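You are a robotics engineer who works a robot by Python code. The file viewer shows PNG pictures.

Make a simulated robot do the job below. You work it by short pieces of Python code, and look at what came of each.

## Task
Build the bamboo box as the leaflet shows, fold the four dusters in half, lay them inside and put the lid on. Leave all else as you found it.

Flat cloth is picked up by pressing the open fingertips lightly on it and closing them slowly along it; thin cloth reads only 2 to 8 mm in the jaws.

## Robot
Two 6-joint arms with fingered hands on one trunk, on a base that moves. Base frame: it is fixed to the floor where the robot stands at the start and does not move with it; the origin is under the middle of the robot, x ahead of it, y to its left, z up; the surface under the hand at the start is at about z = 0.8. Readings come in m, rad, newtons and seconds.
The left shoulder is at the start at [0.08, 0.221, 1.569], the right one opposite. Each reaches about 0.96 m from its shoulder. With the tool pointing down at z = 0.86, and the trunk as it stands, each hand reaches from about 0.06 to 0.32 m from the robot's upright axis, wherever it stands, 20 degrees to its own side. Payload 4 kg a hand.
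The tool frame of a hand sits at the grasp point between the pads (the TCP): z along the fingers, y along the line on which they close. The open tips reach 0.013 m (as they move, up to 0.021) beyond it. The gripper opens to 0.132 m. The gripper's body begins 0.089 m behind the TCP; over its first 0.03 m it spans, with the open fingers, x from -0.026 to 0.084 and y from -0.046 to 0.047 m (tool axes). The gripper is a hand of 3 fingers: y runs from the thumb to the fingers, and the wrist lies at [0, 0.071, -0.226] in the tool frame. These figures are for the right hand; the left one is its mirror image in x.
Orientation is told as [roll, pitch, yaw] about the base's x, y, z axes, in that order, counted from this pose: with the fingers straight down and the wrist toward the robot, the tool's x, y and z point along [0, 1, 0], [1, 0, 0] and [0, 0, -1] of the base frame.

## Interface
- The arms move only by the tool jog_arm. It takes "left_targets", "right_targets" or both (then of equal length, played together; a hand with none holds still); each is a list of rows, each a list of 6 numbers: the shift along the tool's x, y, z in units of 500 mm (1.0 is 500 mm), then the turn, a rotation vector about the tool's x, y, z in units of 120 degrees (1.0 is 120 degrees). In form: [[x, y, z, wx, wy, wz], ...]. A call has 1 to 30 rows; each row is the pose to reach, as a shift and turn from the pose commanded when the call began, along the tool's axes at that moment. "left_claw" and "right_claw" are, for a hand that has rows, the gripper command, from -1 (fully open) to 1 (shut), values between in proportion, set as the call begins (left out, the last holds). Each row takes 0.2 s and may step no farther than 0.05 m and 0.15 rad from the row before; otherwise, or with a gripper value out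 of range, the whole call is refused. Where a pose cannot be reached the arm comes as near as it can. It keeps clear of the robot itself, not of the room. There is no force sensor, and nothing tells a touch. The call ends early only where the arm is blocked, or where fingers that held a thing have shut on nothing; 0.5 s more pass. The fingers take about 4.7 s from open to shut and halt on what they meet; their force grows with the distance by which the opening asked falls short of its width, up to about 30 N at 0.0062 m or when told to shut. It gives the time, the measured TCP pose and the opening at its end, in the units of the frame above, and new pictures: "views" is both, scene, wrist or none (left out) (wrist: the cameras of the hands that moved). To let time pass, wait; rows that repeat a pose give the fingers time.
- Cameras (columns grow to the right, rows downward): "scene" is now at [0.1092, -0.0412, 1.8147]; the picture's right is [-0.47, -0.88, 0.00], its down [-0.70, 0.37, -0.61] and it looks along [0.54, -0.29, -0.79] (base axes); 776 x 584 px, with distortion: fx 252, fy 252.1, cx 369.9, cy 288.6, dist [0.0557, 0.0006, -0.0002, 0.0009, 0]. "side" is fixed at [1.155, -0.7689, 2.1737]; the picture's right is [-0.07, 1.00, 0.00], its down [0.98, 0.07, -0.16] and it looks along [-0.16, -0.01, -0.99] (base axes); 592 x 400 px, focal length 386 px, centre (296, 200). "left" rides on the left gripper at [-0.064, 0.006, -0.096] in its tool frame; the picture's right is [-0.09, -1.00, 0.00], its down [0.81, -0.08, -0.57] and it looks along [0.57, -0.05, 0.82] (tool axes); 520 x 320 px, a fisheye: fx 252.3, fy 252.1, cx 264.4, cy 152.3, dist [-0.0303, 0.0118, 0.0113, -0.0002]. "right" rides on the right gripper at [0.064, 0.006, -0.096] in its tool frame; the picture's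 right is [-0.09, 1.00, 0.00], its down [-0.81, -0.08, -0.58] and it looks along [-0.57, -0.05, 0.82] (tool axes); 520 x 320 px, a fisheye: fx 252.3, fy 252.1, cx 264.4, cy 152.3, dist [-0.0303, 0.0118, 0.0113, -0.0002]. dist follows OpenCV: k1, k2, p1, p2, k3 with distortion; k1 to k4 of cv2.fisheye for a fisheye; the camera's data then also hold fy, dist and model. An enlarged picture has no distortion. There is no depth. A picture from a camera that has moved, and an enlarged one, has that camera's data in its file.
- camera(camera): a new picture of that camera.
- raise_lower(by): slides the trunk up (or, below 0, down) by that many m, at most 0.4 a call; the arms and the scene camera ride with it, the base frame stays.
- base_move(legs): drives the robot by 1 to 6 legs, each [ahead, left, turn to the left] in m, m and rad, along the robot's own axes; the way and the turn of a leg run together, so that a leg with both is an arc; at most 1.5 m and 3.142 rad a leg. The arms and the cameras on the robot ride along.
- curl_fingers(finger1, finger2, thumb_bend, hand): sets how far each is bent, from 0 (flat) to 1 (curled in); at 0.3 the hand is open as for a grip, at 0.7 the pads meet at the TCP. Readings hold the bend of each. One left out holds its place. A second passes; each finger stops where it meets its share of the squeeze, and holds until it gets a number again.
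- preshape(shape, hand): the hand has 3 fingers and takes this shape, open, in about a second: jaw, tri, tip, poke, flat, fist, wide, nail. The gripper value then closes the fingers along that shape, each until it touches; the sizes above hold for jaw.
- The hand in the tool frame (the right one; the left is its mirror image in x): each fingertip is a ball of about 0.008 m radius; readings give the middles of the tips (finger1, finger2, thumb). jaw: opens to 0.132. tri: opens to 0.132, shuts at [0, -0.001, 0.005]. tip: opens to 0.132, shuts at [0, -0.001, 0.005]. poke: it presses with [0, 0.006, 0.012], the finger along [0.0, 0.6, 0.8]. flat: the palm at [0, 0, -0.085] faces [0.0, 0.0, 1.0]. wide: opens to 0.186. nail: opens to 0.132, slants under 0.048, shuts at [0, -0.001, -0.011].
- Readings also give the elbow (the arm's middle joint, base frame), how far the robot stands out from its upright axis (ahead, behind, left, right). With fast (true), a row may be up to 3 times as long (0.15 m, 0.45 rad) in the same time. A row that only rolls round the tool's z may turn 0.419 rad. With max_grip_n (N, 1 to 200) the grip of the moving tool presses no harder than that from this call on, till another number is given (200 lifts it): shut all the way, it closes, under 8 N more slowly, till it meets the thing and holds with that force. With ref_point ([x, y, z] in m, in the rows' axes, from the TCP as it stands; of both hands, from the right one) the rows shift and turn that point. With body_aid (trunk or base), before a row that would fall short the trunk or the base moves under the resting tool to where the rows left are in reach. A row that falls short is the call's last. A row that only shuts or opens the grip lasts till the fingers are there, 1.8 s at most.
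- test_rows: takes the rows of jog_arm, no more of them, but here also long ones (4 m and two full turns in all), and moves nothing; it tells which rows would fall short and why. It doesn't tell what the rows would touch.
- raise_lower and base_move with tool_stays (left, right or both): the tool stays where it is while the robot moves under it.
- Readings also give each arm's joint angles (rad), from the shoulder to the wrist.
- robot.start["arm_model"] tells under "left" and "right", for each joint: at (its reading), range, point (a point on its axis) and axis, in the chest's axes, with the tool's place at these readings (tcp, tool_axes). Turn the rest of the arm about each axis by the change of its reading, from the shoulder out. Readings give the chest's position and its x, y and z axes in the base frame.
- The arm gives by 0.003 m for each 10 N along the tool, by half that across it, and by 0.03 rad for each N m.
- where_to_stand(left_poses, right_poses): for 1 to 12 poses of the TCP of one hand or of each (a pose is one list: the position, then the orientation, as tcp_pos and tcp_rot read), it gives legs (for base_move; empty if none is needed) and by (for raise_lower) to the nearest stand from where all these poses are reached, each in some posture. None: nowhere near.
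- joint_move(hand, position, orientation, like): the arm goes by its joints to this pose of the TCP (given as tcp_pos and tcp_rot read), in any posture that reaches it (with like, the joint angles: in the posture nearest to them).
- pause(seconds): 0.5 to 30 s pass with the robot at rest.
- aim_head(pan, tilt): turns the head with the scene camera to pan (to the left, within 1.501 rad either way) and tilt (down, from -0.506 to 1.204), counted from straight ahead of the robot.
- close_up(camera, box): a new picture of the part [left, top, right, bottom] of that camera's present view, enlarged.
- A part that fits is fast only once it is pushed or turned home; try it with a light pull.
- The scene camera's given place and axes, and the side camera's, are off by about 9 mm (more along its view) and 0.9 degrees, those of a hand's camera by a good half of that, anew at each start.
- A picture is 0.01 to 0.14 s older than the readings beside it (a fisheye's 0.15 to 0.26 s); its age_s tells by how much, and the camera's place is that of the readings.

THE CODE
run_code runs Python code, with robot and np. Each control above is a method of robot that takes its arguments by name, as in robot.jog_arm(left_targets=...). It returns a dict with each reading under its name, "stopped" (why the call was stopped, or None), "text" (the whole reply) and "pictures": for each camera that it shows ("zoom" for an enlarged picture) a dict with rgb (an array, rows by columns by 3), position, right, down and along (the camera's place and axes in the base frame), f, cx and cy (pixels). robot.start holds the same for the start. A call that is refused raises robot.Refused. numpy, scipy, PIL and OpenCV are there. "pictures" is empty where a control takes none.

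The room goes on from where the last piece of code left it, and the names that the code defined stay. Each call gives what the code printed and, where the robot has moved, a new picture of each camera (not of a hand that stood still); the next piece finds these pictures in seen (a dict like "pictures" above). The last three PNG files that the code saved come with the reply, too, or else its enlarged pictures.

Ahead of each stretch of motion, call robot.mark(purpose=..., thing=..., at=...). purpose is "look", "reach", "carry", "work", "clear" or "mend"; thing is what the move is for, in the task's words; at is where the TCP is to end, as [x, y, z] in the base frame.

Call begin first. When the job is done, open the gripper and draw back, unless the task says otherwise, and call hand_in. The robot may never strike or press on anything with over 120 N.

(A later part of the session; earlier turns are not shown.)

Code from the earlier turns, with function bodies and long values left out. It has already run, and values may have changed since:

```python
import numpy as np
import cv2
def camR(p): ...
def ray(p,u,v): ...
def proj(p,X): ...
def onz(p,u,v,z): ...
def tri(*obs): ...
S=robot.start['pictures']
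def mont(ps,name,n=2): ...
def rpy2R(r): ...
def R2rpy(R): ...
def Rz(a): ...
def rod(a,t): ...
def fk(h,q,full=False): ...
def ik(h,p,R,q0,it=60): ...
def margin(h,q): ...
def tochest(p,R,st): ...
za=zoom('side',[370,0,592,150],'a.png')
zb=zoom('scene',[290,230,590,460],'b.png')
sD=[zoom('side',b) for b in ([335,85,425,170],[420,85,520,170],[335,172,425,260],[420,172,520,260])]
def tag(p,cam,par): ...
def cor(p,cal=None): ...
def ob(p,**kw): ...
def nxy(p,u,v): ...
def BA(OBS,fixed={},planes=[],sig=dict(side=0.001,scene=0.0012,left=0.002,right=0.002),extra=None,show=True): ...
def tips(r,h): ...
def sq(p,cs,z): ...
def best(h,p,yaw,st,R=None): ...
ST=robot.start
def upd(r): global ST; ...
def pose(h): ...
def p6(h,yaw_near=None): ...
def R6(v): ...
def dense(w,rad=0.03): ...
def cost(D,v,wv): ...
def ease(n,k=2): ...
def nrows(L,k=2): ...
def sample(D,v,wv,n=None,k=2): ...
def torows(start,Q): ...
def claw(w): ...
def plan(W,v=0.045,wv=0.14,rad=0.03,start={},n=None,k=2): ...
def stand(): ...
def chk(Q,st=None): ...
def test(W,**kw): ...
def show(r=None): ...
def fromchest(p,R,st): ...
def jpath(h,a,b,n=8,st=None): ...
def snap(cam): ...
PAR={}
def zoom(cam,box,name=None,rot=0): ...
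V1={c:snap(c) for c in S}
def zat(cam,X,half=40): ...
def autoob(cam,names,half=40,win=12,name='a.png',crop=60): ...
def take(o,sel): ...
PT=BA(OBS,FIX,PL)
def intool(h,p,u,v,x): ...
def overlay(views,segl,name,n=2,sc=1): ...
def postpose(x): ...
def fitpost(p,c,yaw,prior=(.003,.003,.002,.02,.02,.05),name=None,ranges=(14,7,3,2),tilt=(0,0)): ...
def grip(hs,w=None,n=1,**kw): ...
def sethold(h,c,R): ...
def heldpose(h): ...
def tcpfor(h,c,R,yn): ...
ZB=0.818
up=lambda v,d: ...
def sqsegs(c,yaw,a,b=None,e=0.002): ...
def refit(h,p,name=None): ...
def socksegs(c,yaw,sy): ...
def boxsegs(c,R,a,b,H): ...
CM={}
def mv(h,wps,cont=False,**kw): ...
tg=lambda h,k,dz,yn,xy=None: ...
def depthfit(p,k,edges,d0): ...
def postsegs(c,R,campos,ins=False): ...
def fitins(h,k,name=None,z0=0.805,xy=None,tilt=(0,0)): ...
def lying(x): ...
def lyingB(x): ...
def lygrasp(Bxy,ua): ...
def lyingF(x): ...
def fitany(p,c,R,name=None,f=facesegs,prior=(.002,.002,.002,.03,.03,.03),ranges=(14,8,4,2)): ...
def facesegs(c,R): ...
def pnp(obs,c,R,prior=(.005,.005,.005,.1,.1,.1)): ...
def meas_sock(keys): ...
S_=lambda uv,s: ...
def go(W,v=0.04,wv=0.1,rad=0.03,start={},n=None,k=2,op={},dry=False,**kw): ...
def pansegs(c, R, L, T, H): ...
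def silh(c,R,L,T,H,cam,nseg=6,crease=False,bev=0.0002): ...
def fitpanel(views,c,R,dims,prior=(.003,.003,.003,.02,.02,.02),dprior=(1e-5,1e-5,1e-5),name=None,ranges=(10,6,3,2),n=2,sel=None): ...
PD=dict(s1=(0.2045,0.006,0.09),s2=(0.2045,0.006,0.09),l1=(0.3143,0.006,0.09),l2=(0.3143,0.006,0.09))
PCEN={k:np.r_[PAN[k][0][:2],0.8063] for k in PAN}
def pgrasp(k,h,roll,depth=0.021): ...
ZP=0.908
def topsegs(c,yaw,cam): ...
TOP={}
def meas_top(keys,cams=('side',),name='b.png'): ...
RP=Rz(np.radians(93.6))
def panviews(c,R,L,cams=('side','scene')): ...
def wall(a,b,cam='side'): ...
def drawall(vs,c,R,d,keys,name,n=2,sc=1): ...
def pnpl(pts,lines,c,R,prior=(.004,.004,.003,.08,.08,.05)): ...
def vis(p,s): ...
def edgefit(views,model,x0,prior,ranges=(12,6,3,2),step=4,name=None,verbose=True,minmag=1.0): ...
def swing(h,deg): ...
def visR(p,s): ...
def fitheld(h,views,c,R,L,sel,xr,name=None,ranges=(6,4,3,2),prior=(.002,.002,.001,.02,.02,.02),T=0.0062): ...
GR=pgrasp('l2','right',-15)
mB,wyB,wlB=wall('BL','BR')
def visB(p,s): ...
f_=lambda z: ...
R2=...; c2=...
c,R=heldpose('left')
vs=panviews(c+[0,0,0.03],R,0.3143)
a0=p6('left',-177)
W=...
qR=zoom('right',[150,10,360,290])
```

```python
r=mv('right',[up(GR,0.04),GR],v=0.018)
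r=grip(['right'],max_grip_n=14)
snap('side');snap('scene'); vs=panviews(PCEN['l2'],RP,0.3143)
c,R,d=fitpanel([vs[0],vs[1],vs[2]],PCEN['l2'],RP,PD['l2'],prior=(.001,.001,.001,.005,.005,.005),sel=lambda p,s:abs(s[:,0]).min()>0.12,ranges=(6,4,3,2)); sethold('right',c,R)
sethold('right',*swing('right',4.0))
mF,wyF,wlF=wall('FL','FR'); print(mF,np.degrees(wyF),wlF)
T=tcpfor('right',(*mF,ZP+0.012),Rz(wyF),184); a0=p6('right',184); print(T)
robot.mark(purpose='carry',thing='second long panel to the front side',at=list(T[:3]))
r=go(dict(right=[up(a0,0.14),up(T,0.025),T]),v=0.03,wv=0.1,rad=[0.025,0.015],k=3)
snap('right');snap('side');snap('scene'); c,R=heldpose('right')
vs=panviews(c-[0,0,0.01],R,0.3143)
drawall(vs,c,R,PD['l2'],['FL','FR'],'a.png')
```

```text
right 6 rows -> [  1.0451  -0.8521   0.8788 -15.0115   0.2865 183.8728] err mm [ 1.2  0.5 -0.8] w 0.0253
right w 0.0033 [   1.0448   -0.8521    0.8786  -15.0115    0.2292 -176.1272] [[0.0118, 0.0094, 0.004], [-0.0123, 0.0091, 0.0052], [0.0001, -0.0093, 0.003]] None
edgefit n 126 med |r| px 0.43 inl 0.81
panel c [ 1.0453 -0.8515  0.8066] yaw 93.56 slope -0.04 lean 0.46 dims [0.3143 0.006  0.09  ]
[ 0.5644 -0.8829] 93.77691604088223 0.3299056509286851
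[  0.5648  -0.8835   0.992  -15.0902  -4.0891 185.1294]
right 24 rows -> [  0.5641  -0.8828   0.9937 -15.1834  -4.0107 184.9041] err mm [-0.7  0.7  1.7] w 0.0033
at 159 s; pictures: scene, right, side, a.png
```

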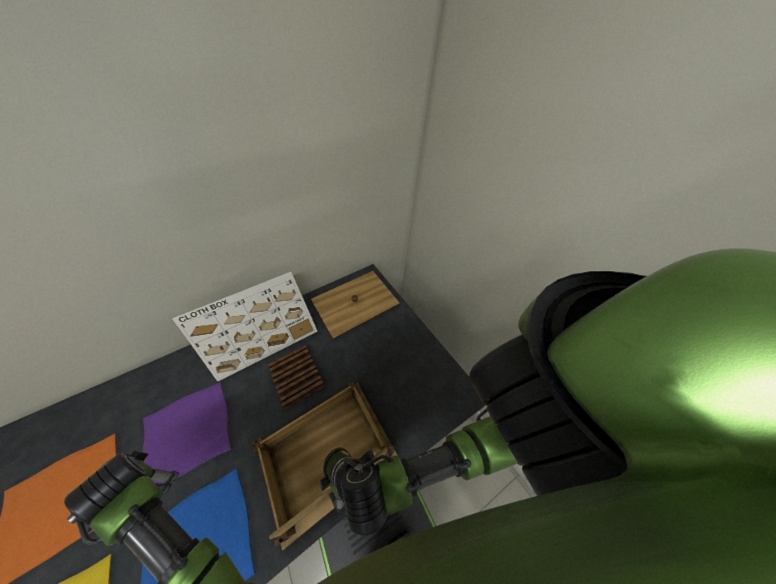

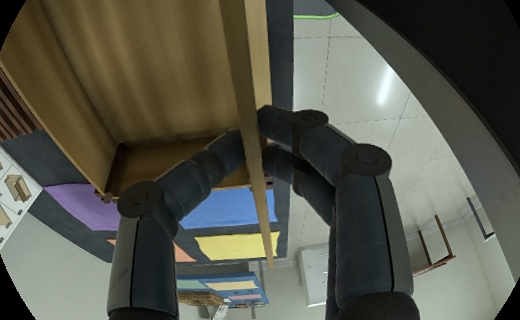

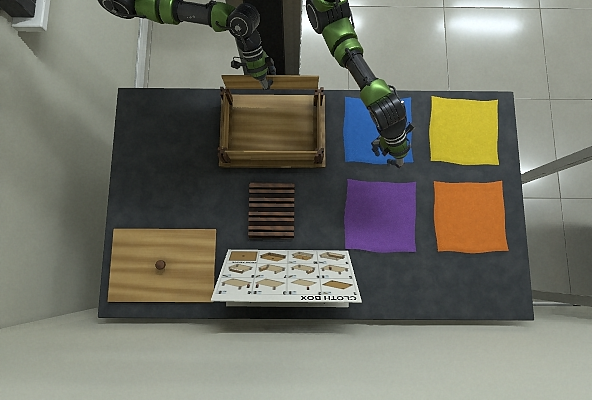

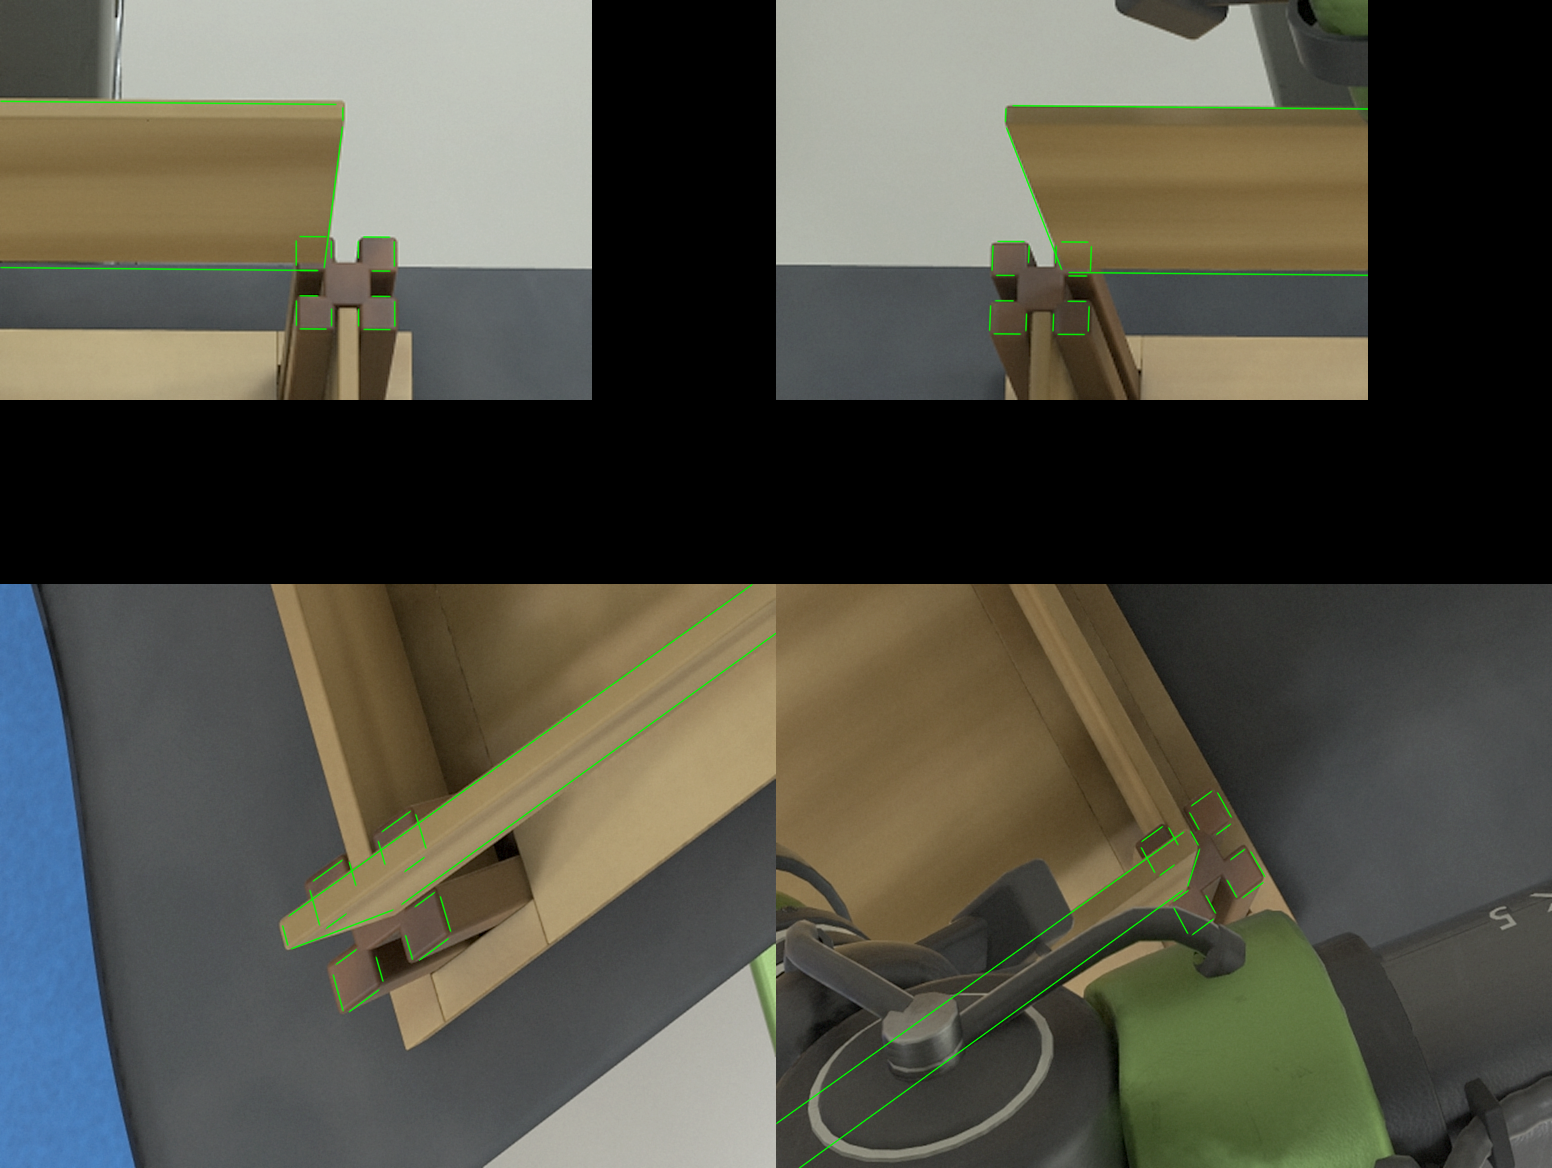

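```python
def visF(p,s):
    if p is vs[3]: return s[:,0].max()<-0.12 and s[:,2].max()>0.05
    return abs(s[:,0]).min()>0.05
c2,R2,d=fitpanel(vs,c,R,(0.3143,0.0062,0.09),prior=(.002,.002,.001,.02,.02,.02),ranges=(8,5,3,2),sel=visF)
sethold('right',c2,R2)
T=tcpfor('right',(*mF,ZP+0.004),Rz(wyF),184); print(T)
robot.mark(purpose='work',thing='slide second long panel into the front grooves',at=list(T[:3]-[0,0,0.094]))
r=mv('right',[T],v=0.005,wv=0.02)
snap('side');snap('scene'); c,R=heldpose('right')
vs=panviews(c-[0,0,0.01],R,0.3143)
c2,R2,d=fitpanel(vs,c,R,(0.3143,0.0062,0.09),prior=(.002,.002,.001,.02,.02,.02),ranges=(7,4,3,2),sel=visF)
print(c2+R2@[0.15715,0,0],c2-R2@[0.15715,0,0],TOP['FL','side'],TOP['FR','side'],mF,np.degrees(wyF))
drawall(vs,c2,R2,PD['l1'],['FL','FR'],'a.png')
```

```text
edgefit n 316 med |r| px 0.32 inl 0.90
panel c [ 0.5628 -0.8816  0.923 ] yaw 93.57 slope 0.35 lean -0.66 dims [0.3143 0.0062 0.09  ]
[  0.5649  -0.8837   0.9827 -14.8141  -3.3587 185.0857]
right 5 rows -> [  0.5651  -0.8837   0.9828 -15.0115  -3.6096 184.9041] err mm [0.2 0.  0.1] w 0.0033
edgefit n 315 med |r| px 0.34 inl 0.94
panel c [ 0.5642 -0.8828  0.9126] yaw 93.59 slope 0.17 lean -0.35 dims [0.3143 0.0062 0.09  ]
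[ 0.5544 -0.726   0.9131] [ 0.5741 -1.0396  0.9122] [ 0.5535 -0.7183] [ 0.5753 -1.0475] [ 0.5644 -0.8829] 93.77691604088223
at 160 s; pictures: scene, right, side, a.png
```

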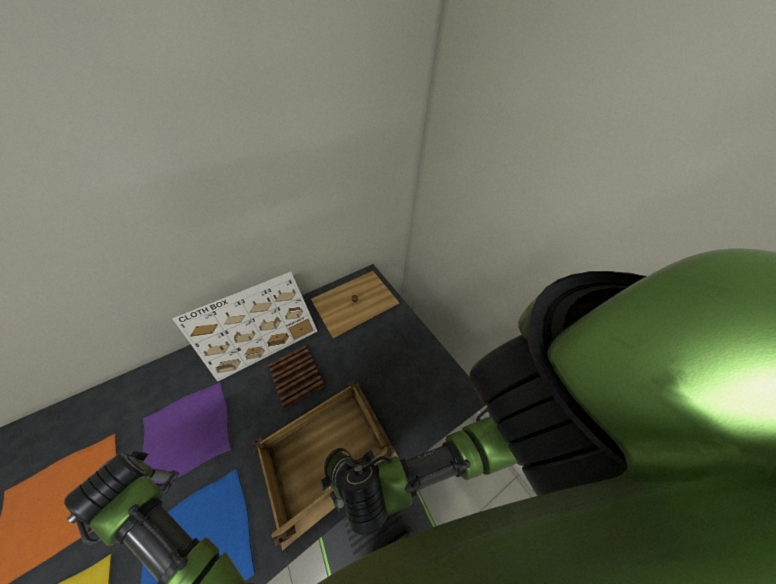

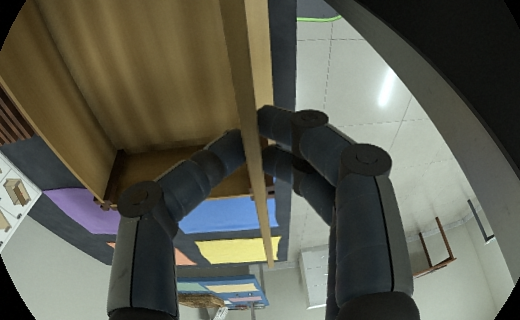

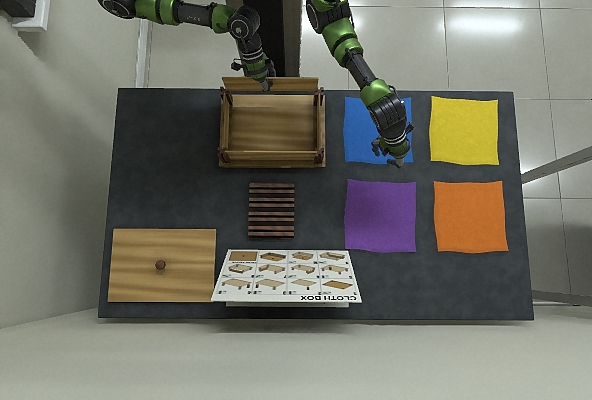

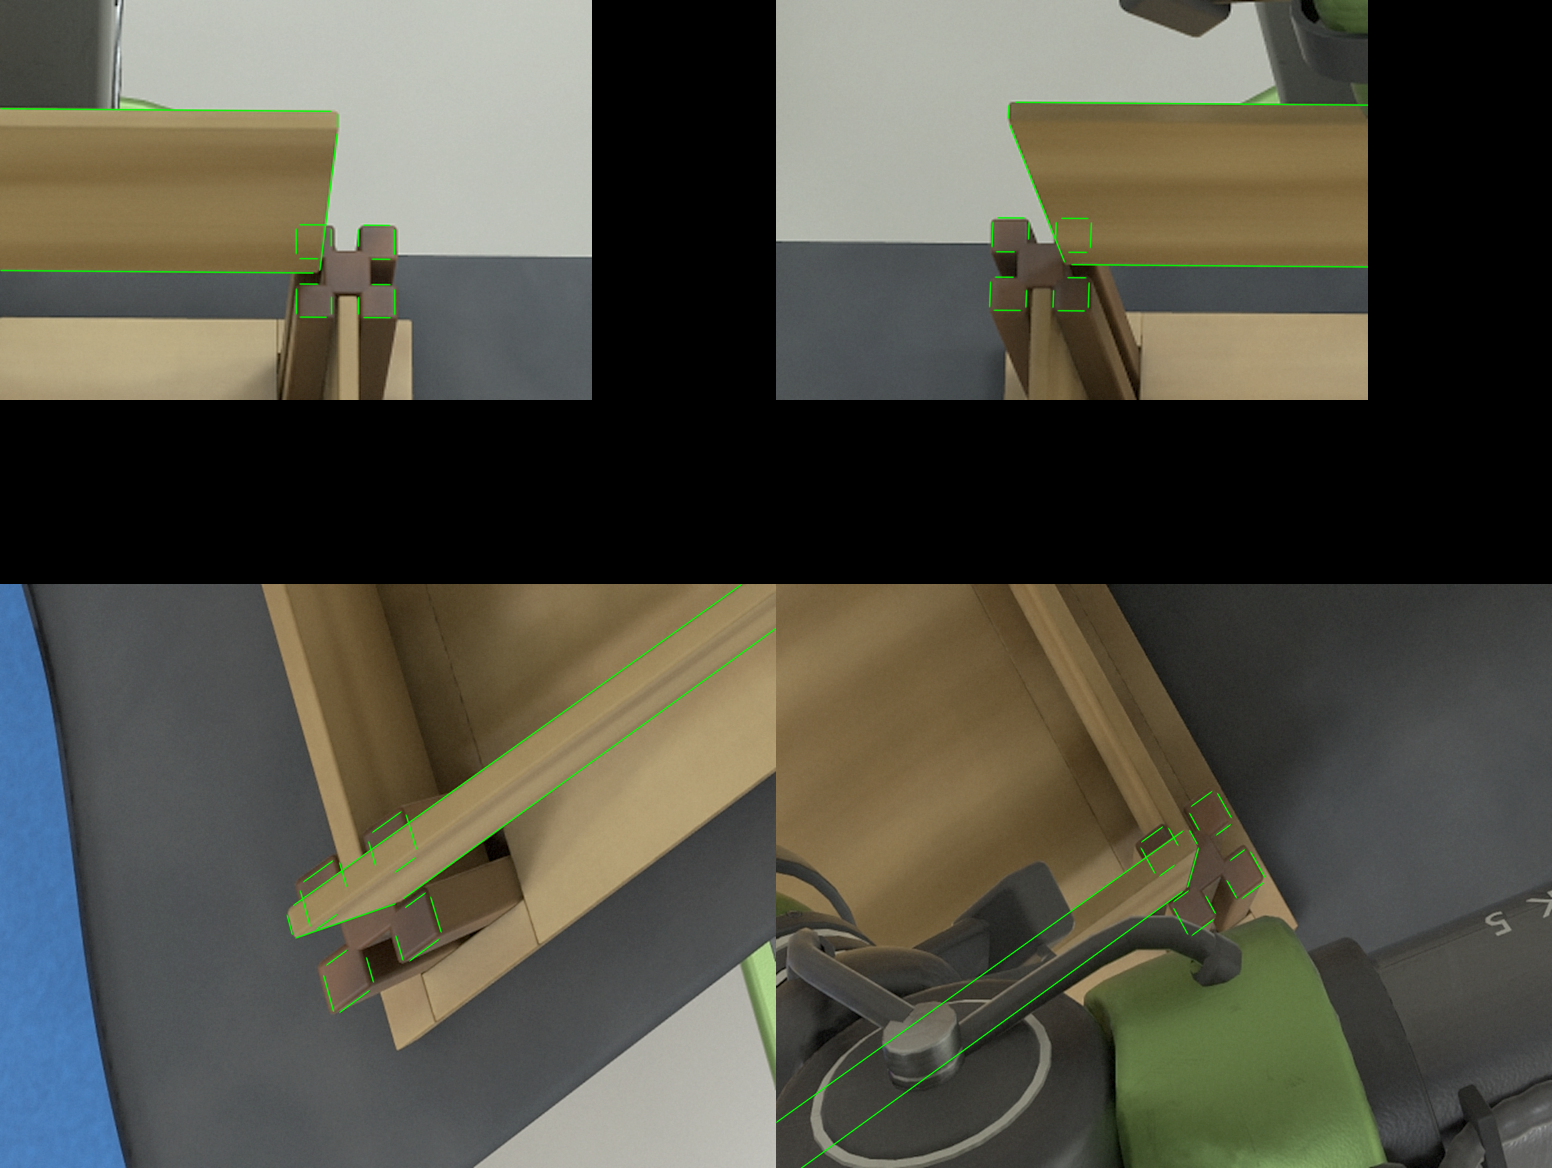

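```python
sethold('right',c2,R2)
f_=lambda z:tcpfor('right',(*mF,z),Rz(wyF),184)
r=mv('right',[f_(ZP+0.0035),f_(ZP-0.008)],v=0.003,wv=0.005,rad=0.0003)
snap('side');snap('scene'); c,R=heldpose('right')
vs=panviews(c,R,0.3143)
c2,R2,d=fitpanel(vs,c,R,(0.3143,0.0062,0.09),prior=(.002,.002,.001,.02,.02,.02),ranges=(7,4,3,2),sel=lambda p,s:visF(p,s) and(s[:,2].max()>0.05 or abs(s[:,0]).max()<0.13)); print(c)
drawall(vs,c2,R2,PD['l1'],[],'a.png')
```

```text
right 8 rows -> [  0.5648  -0.8834   0.9706 -14.725   -3.3232 185.4198] err mm [-0.   0.2  0.4] w 0.0029
edgefit n 240 med |r| px 0.27 inl 0.93
panel c [ 0.5646 -0.8827  0.9004] yaw 93.76 slope -0.01 lean -0.02 dims [0.3143 0.0062 0.09  ]
[ 0.5643 -0.8828  0.9004]
at 162 s; pictures: scene, right, side, a.png
```

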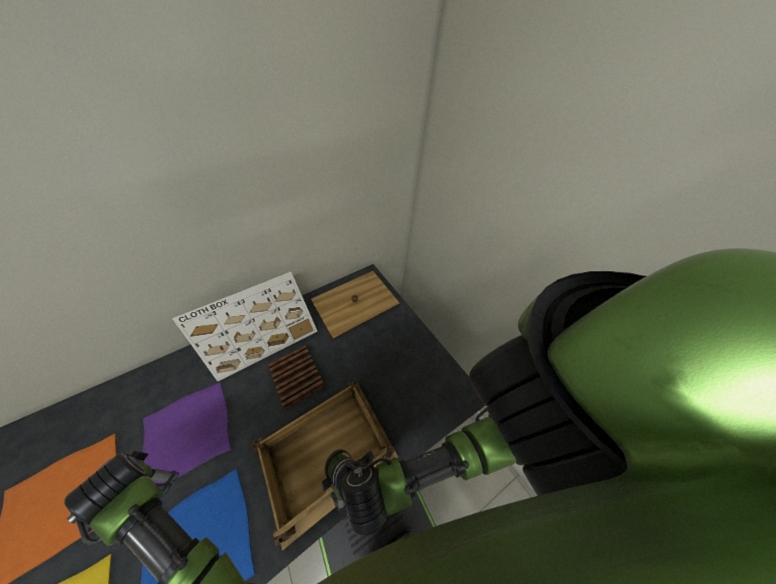

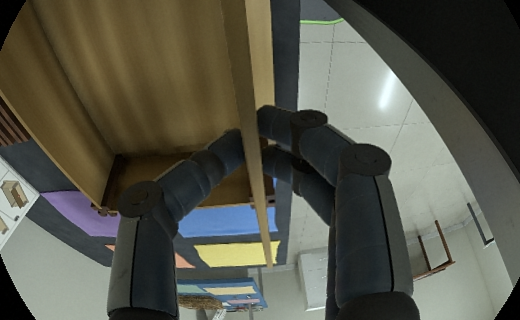

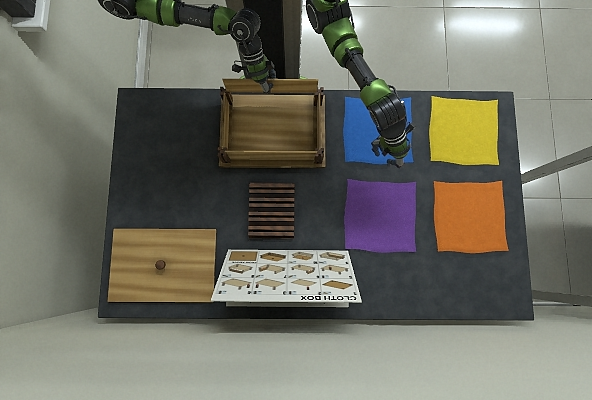

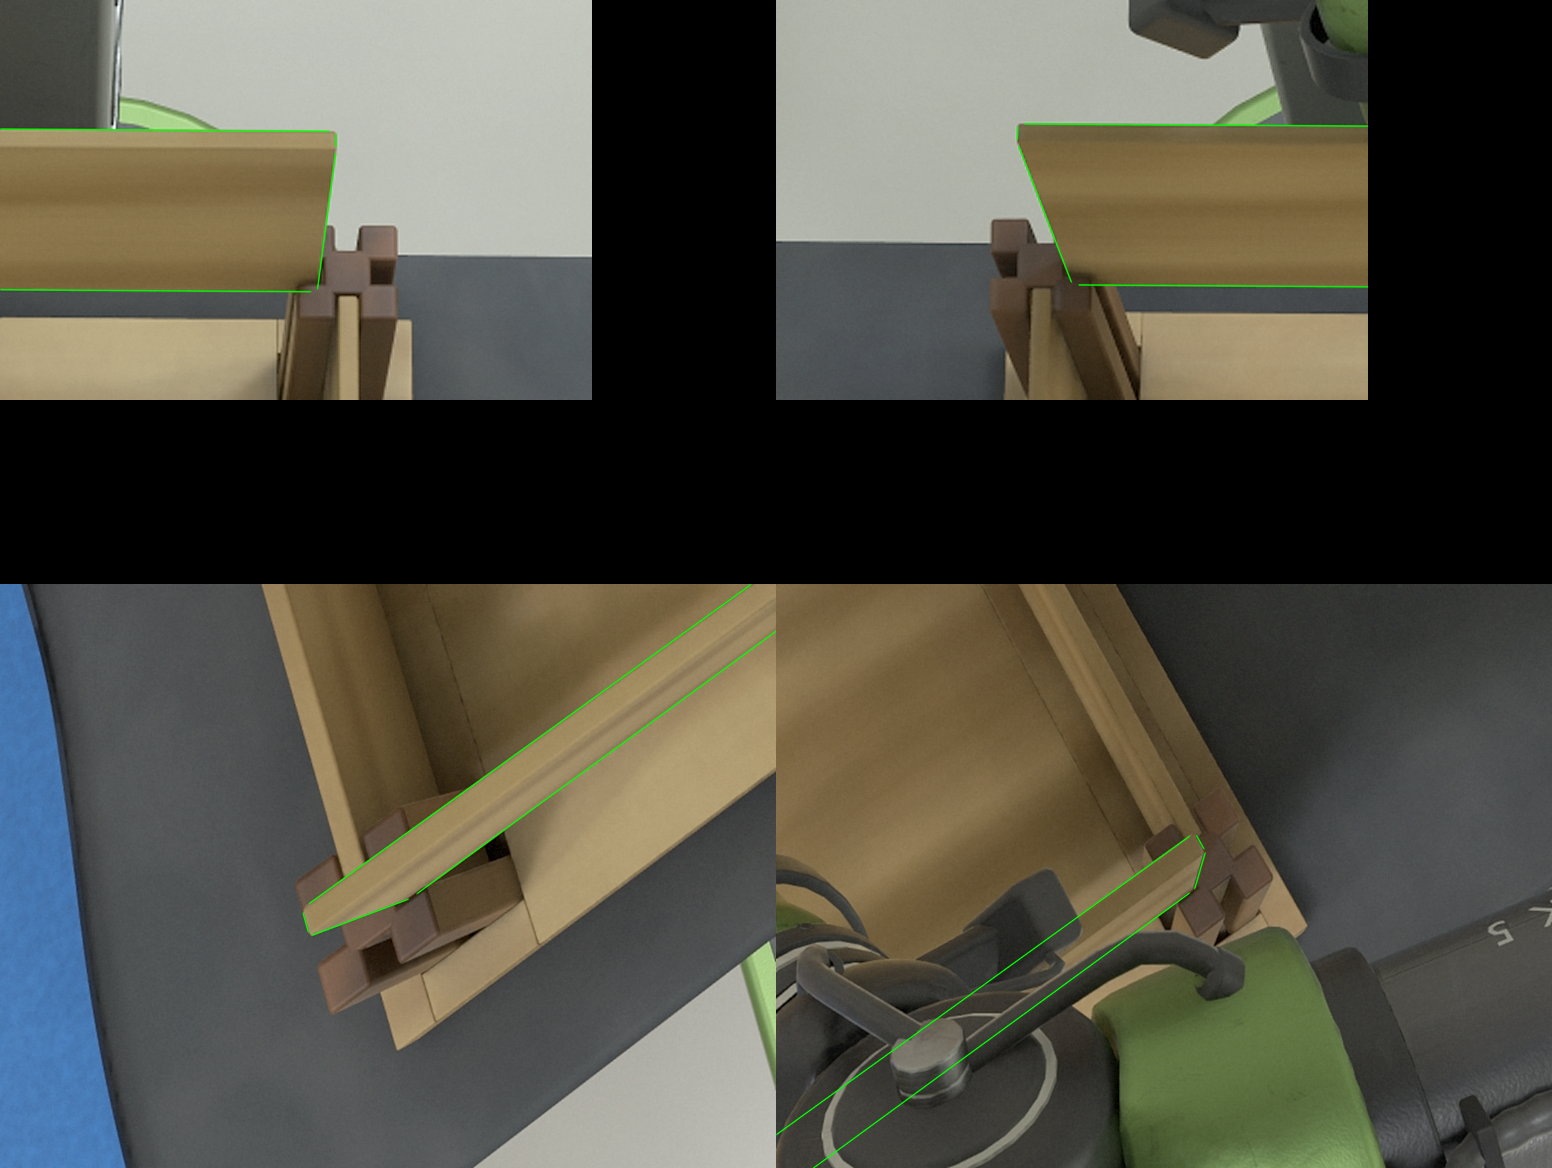

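```python
r=mv('right',[f_(ZB-0.002)],cont=True,v=0.011,k=3); print(heldpose('right')[0])
robot.mark(purpose='clear',thing='front wall',at=[0.565,-0.883,0.97])
r=grip(['right'],0.026)
snap('side');snap('scene')
b1=zoom('side',[205,70,345,180],'a.png'); b2=zoom('side',[335,85,525,265],'b.png')
for k in 'bypo': print(k,[PT[k+c][:2] for c in('NR','NL','FL','FR')])
```

```text
right 11 rows -> [  0.5653  -0.8838   0.8894 -14.7823  -3.2086 185.4198] err mm [ 0.5 -0.2  3.2] w 0.0029
[ 0.5649 -0.8831  0.8192]
right w 0.0262 [   0.565    -0.8844    0.8864  -14.725    -3.3232 -174.5802] [[0.0113, 0.0215, 0.0052], [-0.0127, 0.0214, 0.0052], [0.0001, -0.0221, 0.0038]] None
b [array([ 0.5203, -0.6159]), array([ 0.5048, -0.3679]), array([ 0.756 , -0.3541]), array([ 0.7714, -0.6024])]
y [array([ 0.4932, -0.2897]), array([ 0.4907, -0.0412]), array([ 0.7437, -0.0406]), array([ 0.7457, -0.2907])]
p [array([ 0.8345, -0.5908]), array([ 0.8276, -0.343 ]), array([ 1.0797, -0.3384]), array([ 1.0869, -0.5873])]
o [array([ 0.8219, -0.2791]), array([ 0.8005, -0.0308]), array([ 1.0534, -0.0125]), array([ 1.0733, -0.2618])]
at 166 s; pictures: scene, right, side, a.png, b.png
```

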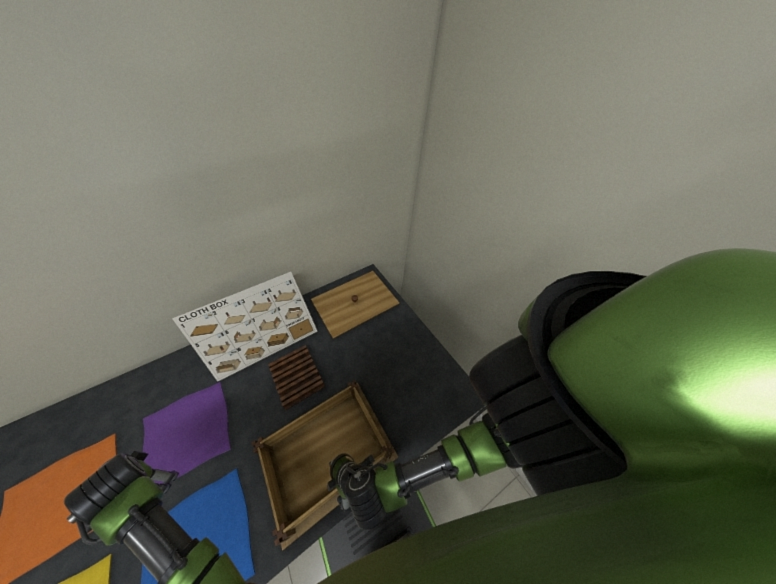

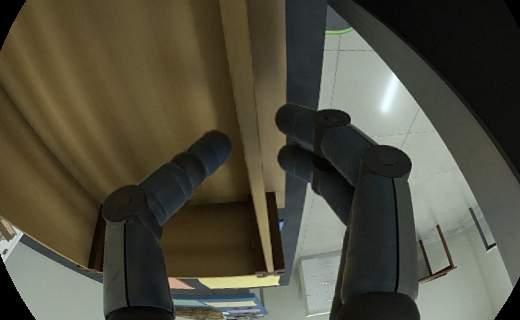

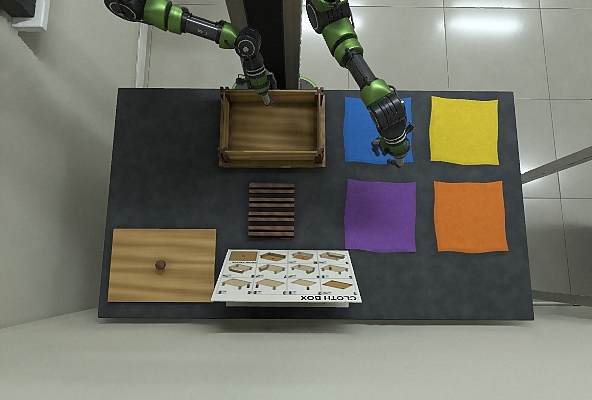

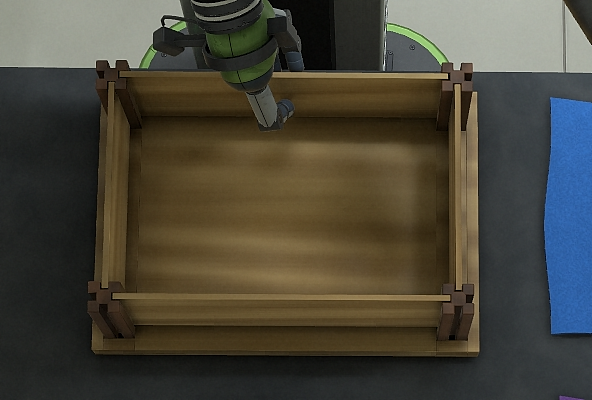

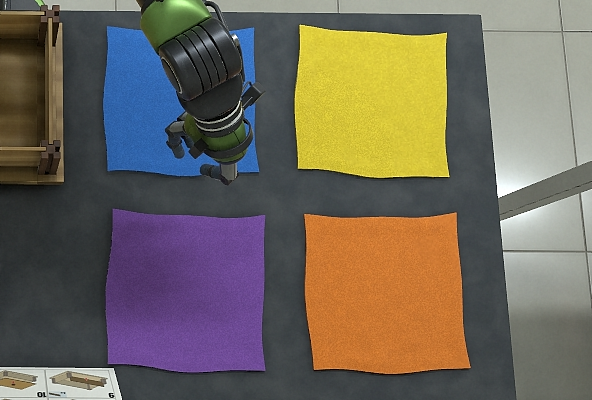

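```python
print('leg',[onz(cor(zb),u,v,0) for u,v in[(143,505),(157,499)]],onz(cor(V1['left']),205,12,0))
print('base',[onz(cor(za),u,v,0.24) for u,v in[(330,150),(96,150)]],[onz(cor(S['scene']),u,v,0.24) for u,v in[(317,520),(385,453),(350,468),(420,490)]])
DU={}
for k in 'bypo':
    NR,NL,FL,FR=[PT[k+c][:2] for c in('NR','NL','FL','FR')]
    mr,ml=(NR+FR)/2,(NL+FL)/2; e=(ml-mr)/np.linalg.norm(ml-mr)
    DU[k]=dict(c=(mr+ml)/2,yaw=np.degrees(np.arctan2(e[1],e[0]))-90,w=np.linalg.norm(ml-mr),left=ml-0.032*e,right=mr+0.032*e); print(k,DU[k])
def feas(st,k,dx,z,off=(0,10,20)):
    out=[]
    for h,sg in(('left',-1),('right',1)):
        for o in off:
            y=DU[k]['yaw']+sg*(180-o); mm,q=best(h,(DU[k][h][0]+dx,DU[k][h][1],z),y,st)
            if mm>0.12: break
        out.append('%s off%2d m%.2f J1 %.2f J2 %.2f'%(h[0],o,mm,q[0],q[1]))
    return ' | '.join(out)
for st in[(0.30,-0.335,0,1.43),(0.17,-0.33,0,1.47),(0.42,-0.335,0,1.47)]:
    print(st)
    for k in 'bypo':
        if (st[0]==0.17 and k in'po') or(st[0]==0.42 and k in'by'): continue
        for dx,z in((0,0.812),(0,0.96),(0.12 if k in'by' else -0.12,0.82)): print(' ',k,dx,z,feas(st,k,dx,z))
```

```text
leg [array([ 0.4845, -0.0037, -0.    ]), array([ 0.4807, -0.04  ,  0.    ])] [ 0.5033 -0.0113  0.    ]
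base [array([-0.034 ,  0.2389,  0.24  ]), array([ 0.0008, -0.2368,  0.24  ])] [array([0.1534, 0.2257, 0.24  ]), array([ 0.2233, -0.1673,  0.24  ]), array([0.2509, 0.019 , 0.24  ]), array([ 0.0239, -0.2453,  0.24  ])]
b {'c': array([ 0.6381, -0.4851]), 'yaw': np.float64(3.55361566770965), 'w': np.float64(0.24862265280855955), 'left': array([ 0.6324, -0.393 ]), 'right': array([ 0.6438, -0.5772])}
y {'c': array([ 0.6183, -0.1656]), 'yaw': np.float64(0.5277767023819706), 'w': np.float64(0.2493049667393404), 'left': array([ 0.6175, -0.0729]), 'right': array([ 0.6192, -0.2582])}
p {'c': array([ 0.9572, -0.4649]), 'yaw': np.float64(1.6203407026672778), 'w': np.float64(0.24844004386757446), 'left': array([ 0.9545, -0.3727]), 'right': array([ 0.9598, -0.5571])}
o {'c': array([ 0.9373, -0.146 ]), 'yaw': np.float64(4.743849879175315), 'w': np.float64(0.24966156268808032), 'left': array([ 0.9296, -0.0535]), 'right': array([ 0.9449, -0.2386])}
(0.3, -0.335, 0, 1.43)
  b 0 0.812 l off 0 m0.70 J1 -1.01 J2 -0.13 | r off20 m0.24 J1 -0.00 J2 -0.51
  b 0 0.96 l off 0 m0.33 J1 -1.01 J2 -0.06 | r off20 m0.10 J1 0.00 J2 -0.47
  b 0.12 0.82 l off 0 m0.77 J1 -0.76 J2 0.07 | r off20 m0.21 J1 -0.00 J2 -0.19
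  y 0 0.812 l off 0 m0.19 J1 0.25 J2 -0.58 | r off 0 m0.70 J1 -1.07 J2 -0.11
  y 0 0.96 l off20 m0.06 J1 0.10 J2 -0.55 | r off 0 m0.34 J1 -1.07 J2 -0.04
  y 0.12 0.82 l off20 m0.22 J1 0.06 J2 -0.25 | r off 0 m0.75 J1 -0.81 J2 0.08
  p 0 0.812 l off 0 m0.58 J1 -0.48 J2 0.56 | r off20 m0.34 J1 -0.04 J2 0.36
  p 0 0.96 l off 0 m0.38 J1 -0.48 J2 0.53 | r off20 m0.22 J1 -0.04 J2 0.38
  p -0.12 0.82 l off 0 m0.60 J1 -0.60 J2 0.21 | r off20 m0.31 J1 -0.06 J2 0.02
  o 0 0.812 l off20 m0.33 J1 0.07 J2 0.28 | r off 0 m0.59 J1 -0.57 J2 0.65
  o 0 0.96 l off20 m0.21 J1 0.07 J2 0.32 | r off 0 m0.37 J1 -0.57 J2 0.59
  o -0.12 0.82 l off20 m0.27 J1 0.09 J2 -0.05 | r off 0 m0.61 J1 -0.70 J2 0.29
(0.17, -0.33, 0, 1.47)
  b 0 0.812 l off 0 m0.85 J1 -0.75 J2 0.12 | r off20 m0.23 J1 0.02 J2 -0.15
  b 0 0.96 l off 0 m0.59 J1 -0.75 J2 0.13 | r off20 m0.12 J1 0.02 J2 -0.13
  b 0.12 0.82 l off 0 m0.75 J1 -0.59 J2 0.41 | r off20 m0.24 J1 0.01 J2 0.18
  y 0 0.812 l off20 m0.28 J1 0.04 J2 -0.21 | r off 0 m0.81 J1 -0.79 J2 0.10
  y 0 0.96 l off20 m0.17 J1 0.04 J2 -0.19 | r off 0 m0.59 J1 -0.78 J2 0.12
  y 0.12 0.82 l off20 m0.30 J1 0.03 J2 0.10 | r off 0 m0.69 J1 -0.62 J2 0.38
(0.42, -0.335, 0, 1.47)
  p 0 0.812 l off 0 m0.68 J1 -0.60 J2 0.23 | r off20 m0.36 J1 -0.06 J2 0.03
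  p 0 0.96 l off 0 m0.48 J1 -0.60 J2 0.23 | r off20 m0.23 J1 -0.06 J2 0.05
  p -0.12 0.82 l off 0 m0.82 J1 -0.79 J2 -0.03 | r off20 m0.39 J1 -0.08 J2 -0.29
  o 0 0.812 l off20 m0.31 J1 0.09 J2 -0.04 | r off 0 m0.69 J1 -0.70 J2 0.31
  o 0 0.96 l off20 m0.19 J1 0.09 J2 -0.02 | r off 0 m0.48 J1 -0.70 J2 0.30
  o -0.12 0.82 l off20 m0.26 J1 0.13 J2 -0.36 | r off 0 m0.83 J1 -0.90 J2 0.06
at 166 s; pictures: none, as the robot has not moved
```

```python
BOXC=np.mean([TOP[k,'side'] for k in('FL','FR','BL','BR')],0); BYD=3.75; print(BOXC)
e=Rz(np.radians(BYD))[:2,1]; DU['box']=dict(c=BOXC,yaw=BYD,left=BOXC+0.0925*e,right=BOXC-0.0925*e)
off=(0,5,10,15,20)
for st,ks in[((0.25,-0.50,0.045,1.40),'bp'),((0.19,-0.175,0.045,1.35),'yo'),((0.19,-0.175,0.045,1.38),'o')]:
    print(st)
    for k in ks:
        for dx,z in((0,0.812),(0,0.96),(0.12 if k in'by' else -0.12,0.82)): print(' ',k,dx,z,feas(st,k,dx,z,off))
for st,ks in[((0.22,-0.50,0.045,1.50),'bp'),((0.19,-0.175,0.045,1.50),'yo')]:
    print(st)
    for k in ks:
        for z in(0.812,1.06): print(' ',k,z,feas(st,k,0.12 if k in'by' else -0.12,z,off))
st=(0.22,-0.905,0.06,1.50); print(st)
for dx,z in((-0.08,1.06),(0.08,1.06),(0.04,0.84),(-0.04,0.84)): print(' box',dx,z,feas(st,'box',dx,z,off))
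```

```text
[ 0.6744 -0.8755]
(0.25, -0.5, 0.045, 1.4)
  b 0 0.812 l off 0 m0.46 J1 -0.52 J2 -0.31 | r off 0 m0.40 J1 -0.49 J2 -0.31
  b 0 0.96 l off 0 m0.20 J1 -0.52 J2 -0.20 | r off 0 m0.20 J1 -0.49 J2 -0.20
  b 0.12 0.82 l off 0 m0.29 J1 -0.37 J2 -0.01 | r off 0 m0.21 J1 -0.33 J2 -0.02
  p 0 0.812 l off 0 m0.14 J1 -0.22 J2 0.55 | r off 0 m0.21 J1 -0.24 J2 0.55
  p 0 0.96 l off 5 m0.16 J1 -0.23 J2 0.57 | r off 5 m0.21 J1 -0.25 J2 0.57
  p -0.12 0.82 l off 0 m0.15 J1 -0.26 J2 0.18 | r off 0 m0.24 J1 -0.31 J2 0.19
(0.19, -0.175, 0.045, 1.35)
  y 0 0.812 l off 0 m0.29 J1 -0.45 J2 -0.18 | r off 0 m0.33 J1 -0.43 J2 -0.21
  y 0 0.96 l off 0 m0.16 J1 -0.45 J2 -0.01 | r off 0 m0.19 J1 -0.42 J2 -0.04
  y 0.12 0.82 l off 0 m0.17 J1 -0.34 J2 0.12 | r off 0 m0.20 J1 -0.29 J2 0.08
  o 0 0.812 l off 0 m0.20 J1 -0.22 J2 0.67 | r off 5 m0.21 J1 -0.21 J2 0.69
  o 0 0.96 l off 5 m0.21 J1 -0.23 J2 0.72 | r off10 m0.21 J1 -0.22 J2 0.73
  o -0.12 0.82 l off 0 m0.19 J1 -0.27 J2 0.29 | r off 5 m0.21 J1 -0.27 J2 0.32
(0.19, -0.175, 0.045, 1.38)
  o 0 0.812 l off 0 m0.23 J1 -0.22 J2 0.70 | r off 5 m0.24 J1 -0.21 J2 0.73
  o 0 0.96 l off 0 m0.13 J1 -0.22 J2 0.69 | r off 5 m0.13 J1 -0.21 J2 0.70
  o -0.12 0.82 l off 0 m0.21 J1 -0.27 J2 0.29 | r off 5 m0.23 J1 -0.27 J2 0.31
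(0.22, -0.5, 0.045, 1.5)
  b 0.812 l off 0 m0.39 J1 -0.35 J2 0.10 | r off 0 m0.28 J1 -0.30 J2 0.09
  b 1.06 l off 0 m0.17 J1 -0.35 J2 0.16 | r off 5 m0.19 J1 -0.32 J2 0.15
  p 0.812 l off 0 m0.24 J1 -0.25 J2 0.33 | r off 0 m0.35 J1 -0.29 J2 0.34
  p 1.06 l off 5 m0.16 J1 -0.26 J2 0.34 | r off 0 m0.14 J1 -0.29 J2 0.34
(0.19, -0.175, 0.045, 1.5)
  y 0.812 l off 0 m0.31 J1 -0.34 J2 0.14 | r off 0 m0.34 J1 -0.29 J2 0.10
  y 1.06 l off 0 m0.12 J1 -0.34 J2 0.19 | r off 0 m0.14 J1 -0.29 J2 0.16
  o 0.812 l off 0 m0.35 J1 -0.27 J2 0.35 | r off 0 m0.23 J1 -0.26 J2 0.38
  o 1.06 l off 0 m0.14 J1 -0.27 J2 0.35 | r off 5 m0.15 J1 -0.27 J2 0.37
(0.22, -0.905, 0.06, 1.5)
 box -0.08 1.06 l off 0 m0.16 J1 -0.50 J2 -0.25 | r off 0 m0.18 J1 -0.55 J2 -0.22
 box 0.08 1.06 l off 0 m0.14 J1 -0.33 J2 0.14 | r off 0 m0.13 J1 -0.32 J2 0.14
 box 0.04 0.84 l off 0 m0.35 J1 -0.36 J2 -0.04 | r off 0 m0.34 J1 -0.36 J2 -0.04
 box -0.04 0.84 l off 0 m0.45 J1 -0.44 J2 -0.24 | r off 0 m0.48 J1 -0.48 J2 -0.22
at 166 s; pictures: none, as the robot has not moved
```

```python
def torel(v,st):
    return np.r_[Rz(st[2]).T@(np.array(v[:3])-[st[0],st[1],st[3]]),v[3],v[4],v[5]-np.degrees(st[2])]
def fromrel(v,st):
    return np.r_[Rz(st[2])@v[:3]+[st[0],st[1],st[3]],v[3],v[4],v[5]+np.degrees(st[2])]
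def stand():
    c=ST['chest position']; ax=ST['chest axes']; return (c[0],c[1],np.arctan2(ax[0][1],ax[0][0]),c[2])
def leg(tx,ty,th):
    x,y,hd,_=stand(); d=th-hd; v=Rz(hd+d/2).T@[tx-x,ty-y,0]; return [float(v[0]),float(v[1]),float(d)]
SG=dict(left=-1,right=1); YO=174
def dpose(k,h,z,dx=0,pitch=0):
    D=DU[k]; return np.r_[D[h]+dx*Rz(np.radians(D['yaw']))[:2,0],z,0,pitch,D['yaw']+SG[h]*YO]
SB=(0.25,-0.50,0.045,1.39); SY=(0.19,-0.175,0.045,1.39)
tgt={h:fromrel(torel(dpose('b',h,0.88),SB),stand()) for h in SG}; print(tgt,stand())
a0=p6('right',185)
W=dict(left=[(0.80,-0.62,1.04,0,0,-150),tgt['left']],right=[up(a0,0.10),(0.68,-0.97,1.04,-5,0,178),tgt['right']])
robot.mark(purpose='reach',thing='blue duster',at=list(dpose('b','right',0.88)[:3]))
r=go(W,v=0.035,wv=0.1,rad=0.04,k=3,op=dict(left=0.05,right=0.05))
r=upd(robot.base_move(legs=[leg(*SB[:3])])); print(stand(),r['stopped'])
r=upd(robot.raise_lower(by=SB[3]-stand()[3])); show(); print(stand())
for c in S: snap(c)
```

```text
{'left': array([   0.7889,   -0.8316,    1.0587,    0.    ,    0.    , -173.1336]), 'right': array([  0.7917,  -1.0162,   1.0587,   0.    ,   0.    , 174.8664])} (0.4019, -0.9206, np.float64(-0.0018999977136716188), 1.5687)
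left 14 rows -> [   0.7899   -0.8312    1.0585    0.1719   -0.2865 -172.976 ] err mm [ 1.   0.4 -0.2] w 0.0497
right 14 rows -> [  0.791   -1.0159   1.0594   0.1719   0.2865 174.5802] err mm [-0.7  0.3  0.7] w 0.0499
(0.2535, -0.5032, np.float64(0.042113010570306954), 1.5687) None
t 175.5 stopped None
left [ 0.6357 -0.3925  0.8807] [   0.17   -0.29 -170.51] w 0.0497 q [-0.522, -0.251, 0.0, 2.196, -0.401, -1.374, -2.532]
right [ 0.6447 -0.5776  0.8813] [  0.11   0.29 177.22] w 0.0499 q [-0.511, -0.258, 0.0, 2.201, -0.387, -1.351, -2.571]
(0.2517, -0.4999, np.float64(0.042113010570306954), 1.3902)
at 176 s; pictures: scene, right, left, side
```

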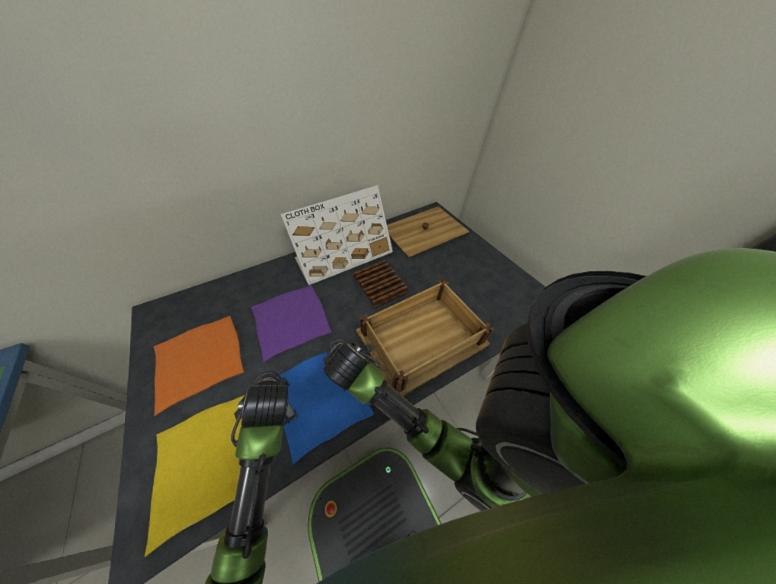

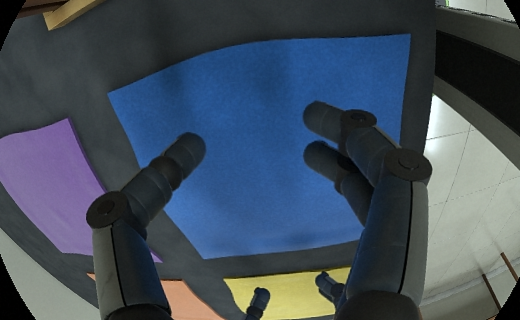

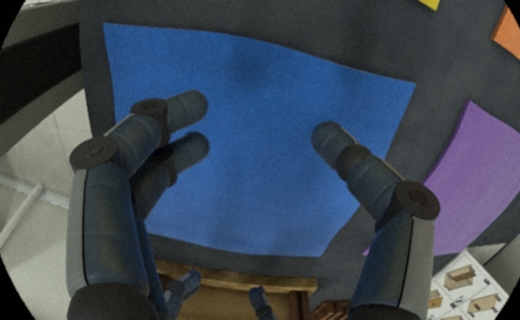

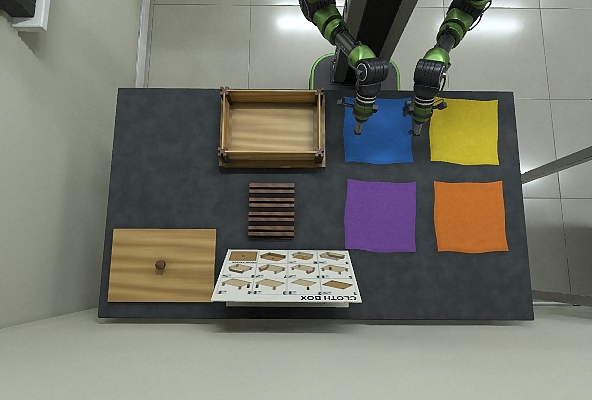

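```python
HUE=dict(b=(100,118),y=(22,34),p=(125,150),o=(5,18))
def cmask(p,k,smin=90):
    hsv=cv2.cvtColor(cv2.GaussianBlur(p['rgb'],(0,0),0.8),cv2.COLOR_RGB2HSV); a,b=HUE[k]
    return ((hsv[...,0]>=a)&(hsv[...,0]<=b)&(hsv[...,1]>(smin if k in 'bp' else 165))&(hsv[...,2]>45)).astype(np.uint8)
def outline(p,k,z=0.804):
    m=cv2.morphologyEx(cmask(p,k),cv2.MORPH_OPEN,np.ones((3,3),np.uint8)); cs=cv2.findContours(m,cv2.RETR_EXTERNAL,cv2.CHAIN_APPROX_NONE)[0]; cn=max(cs,key=cv2.contourArea)[:,0]
    c=cor(p); return np.array([onz(c,u,v,z)[:2] for u,v in cn])
def profile(O,c,yaw,ys=(-0.105,-0.09,-0.06,-0.03,0,0.03,0.06,0.09,0.105)):
    L=(O-c)@Rz(np.radians(yaw))[:2,:2]; out=[]
    for y in ys:
        s=L[abs(L[:,1]-y)<0.003,0]; out.append((y,s.min(),s.max()) if len(s) else (y,np.nan,np.nan))
    return np.array(out),L
for k,p in zip('bypo',sD):
    pr,L=profile(outline(p,k),DU[k]['c'],DU[k]['yaw']); mid=(pr[:,1]+pr[:,2])/2; f=np.polyfit(pr[:,0],mid,1)
    s=L[abs(L[:,0]-f[1])<0.01,1]
    print(k,'mid mm',(mid*1e3).round(0),'len',((pr[:,2]-pr[:,1])*1e3).round(0),'y ends',s.min().round(3),s.max().round(3))
    Rk=Rz(np.radians(DU[k]['yaw']))[:2,:2]
    for h,y in(('left',s.max()-0.03),('right',s.min()+0.03)): DU[k][h]=DU[k]['c']+Rk@[np.polyval(f,y),y]
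    print('  ',DU[k]['left'],DU[k]['right'])
for h in SG: print(h,proj(cor(PAR[h]),[PT['b'+c] for c in('NR','NL','FL','FR')]).round(0).tolist())
```

```text
b mid mm [-0.  1.  4.  6.  7.  6.  5.  3.  1.] len [251. 249. 249. 253. 255. 253. 248. 249. 251.] y ends -0.133 0.123
   [ 0.6365 -0.3917] [ 0.6473 -0.5873]
y mid mm [1. 1. 4. 6. 7. 6. 5. 3. 1.] len [249. 245. 245. 249. 252. 248. 244. 244. 247.] y ends -0.131 0.12
   [ 0.6216 -0.0757] [ 0.6226 -0.2665]
p mid mm [1. 2. 4. 6. 7. 6. 5. 3. 2.] len [250. 248. 248. 252. 254. 252. 248. 248. 249.] y ends -0.132 0.123
   [ 0.9594 -0.372 ] [ 0.9634 -0.5672]
o mid mm [0. 2. 4. 6. 6. 6. 5. 3. 2.] len [249. 246. 245. 250. 251. 249. 245. 245. 249.] y ends -0.132 0.122
   [ 0.9345 -0.0544] [ 0.9489 -0.2474]
left [[134.0, 229.0], [103.0, 23.0], [416.0, 84.0], [320.0, 257.0]]
right [[412.0, 35.0], [387.0, 234.0], [205.0, 260.0], [108.0, 94.0]]
at 176 s; pictures: none, as the robot has not moved
```

```python
def mv2(W,cont=False,**kw):
    r=go(W,start=({h:CM[h] for h in W} if cont else {}),**kw)
    for h in W: CM[h]=np.array(W[h][-1],float)
    return r
robot.mark(purpose='reach',thing='blue duster',at=list(dpose('b','right',0.813)[:3]))
r=mv2({h:[dpose('b',h,0.83),dpose('b',h,0.8125)] for h in SG},v=0.013,k=3)
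for h in SG: print(tips(ST,h)); snap(h)
mont([zoom(h,[130,40,390,220]) for h in SG],'a.png')
```

```text
left 9 rows -> [   0.6358   -0.3916    0.8164    0.1719   -0.1146 -170.6268] err mm [-0.7  0.1  3.9] w 0.0508
right 9 rows -> [  0.6463  -0.5876   0.8164   0.1719   0.1146 177.6742] err mm [-1.  -0.3  3.9] w 0.0506
[[ 0.6017 -0.3854  0.8107]
 [ 0.6055 -0.4083  0.8114]
 [ 0.6687 -0.386   0.813 ]]
[[ 0.6123 -0.5982  0.811 ]
 [ 0.6137 -0.5744  0.8109]
 [ 0.6798 -0.5898  0.8136]]
at 178 s; pictures: scene, right, left, side, a.png
```

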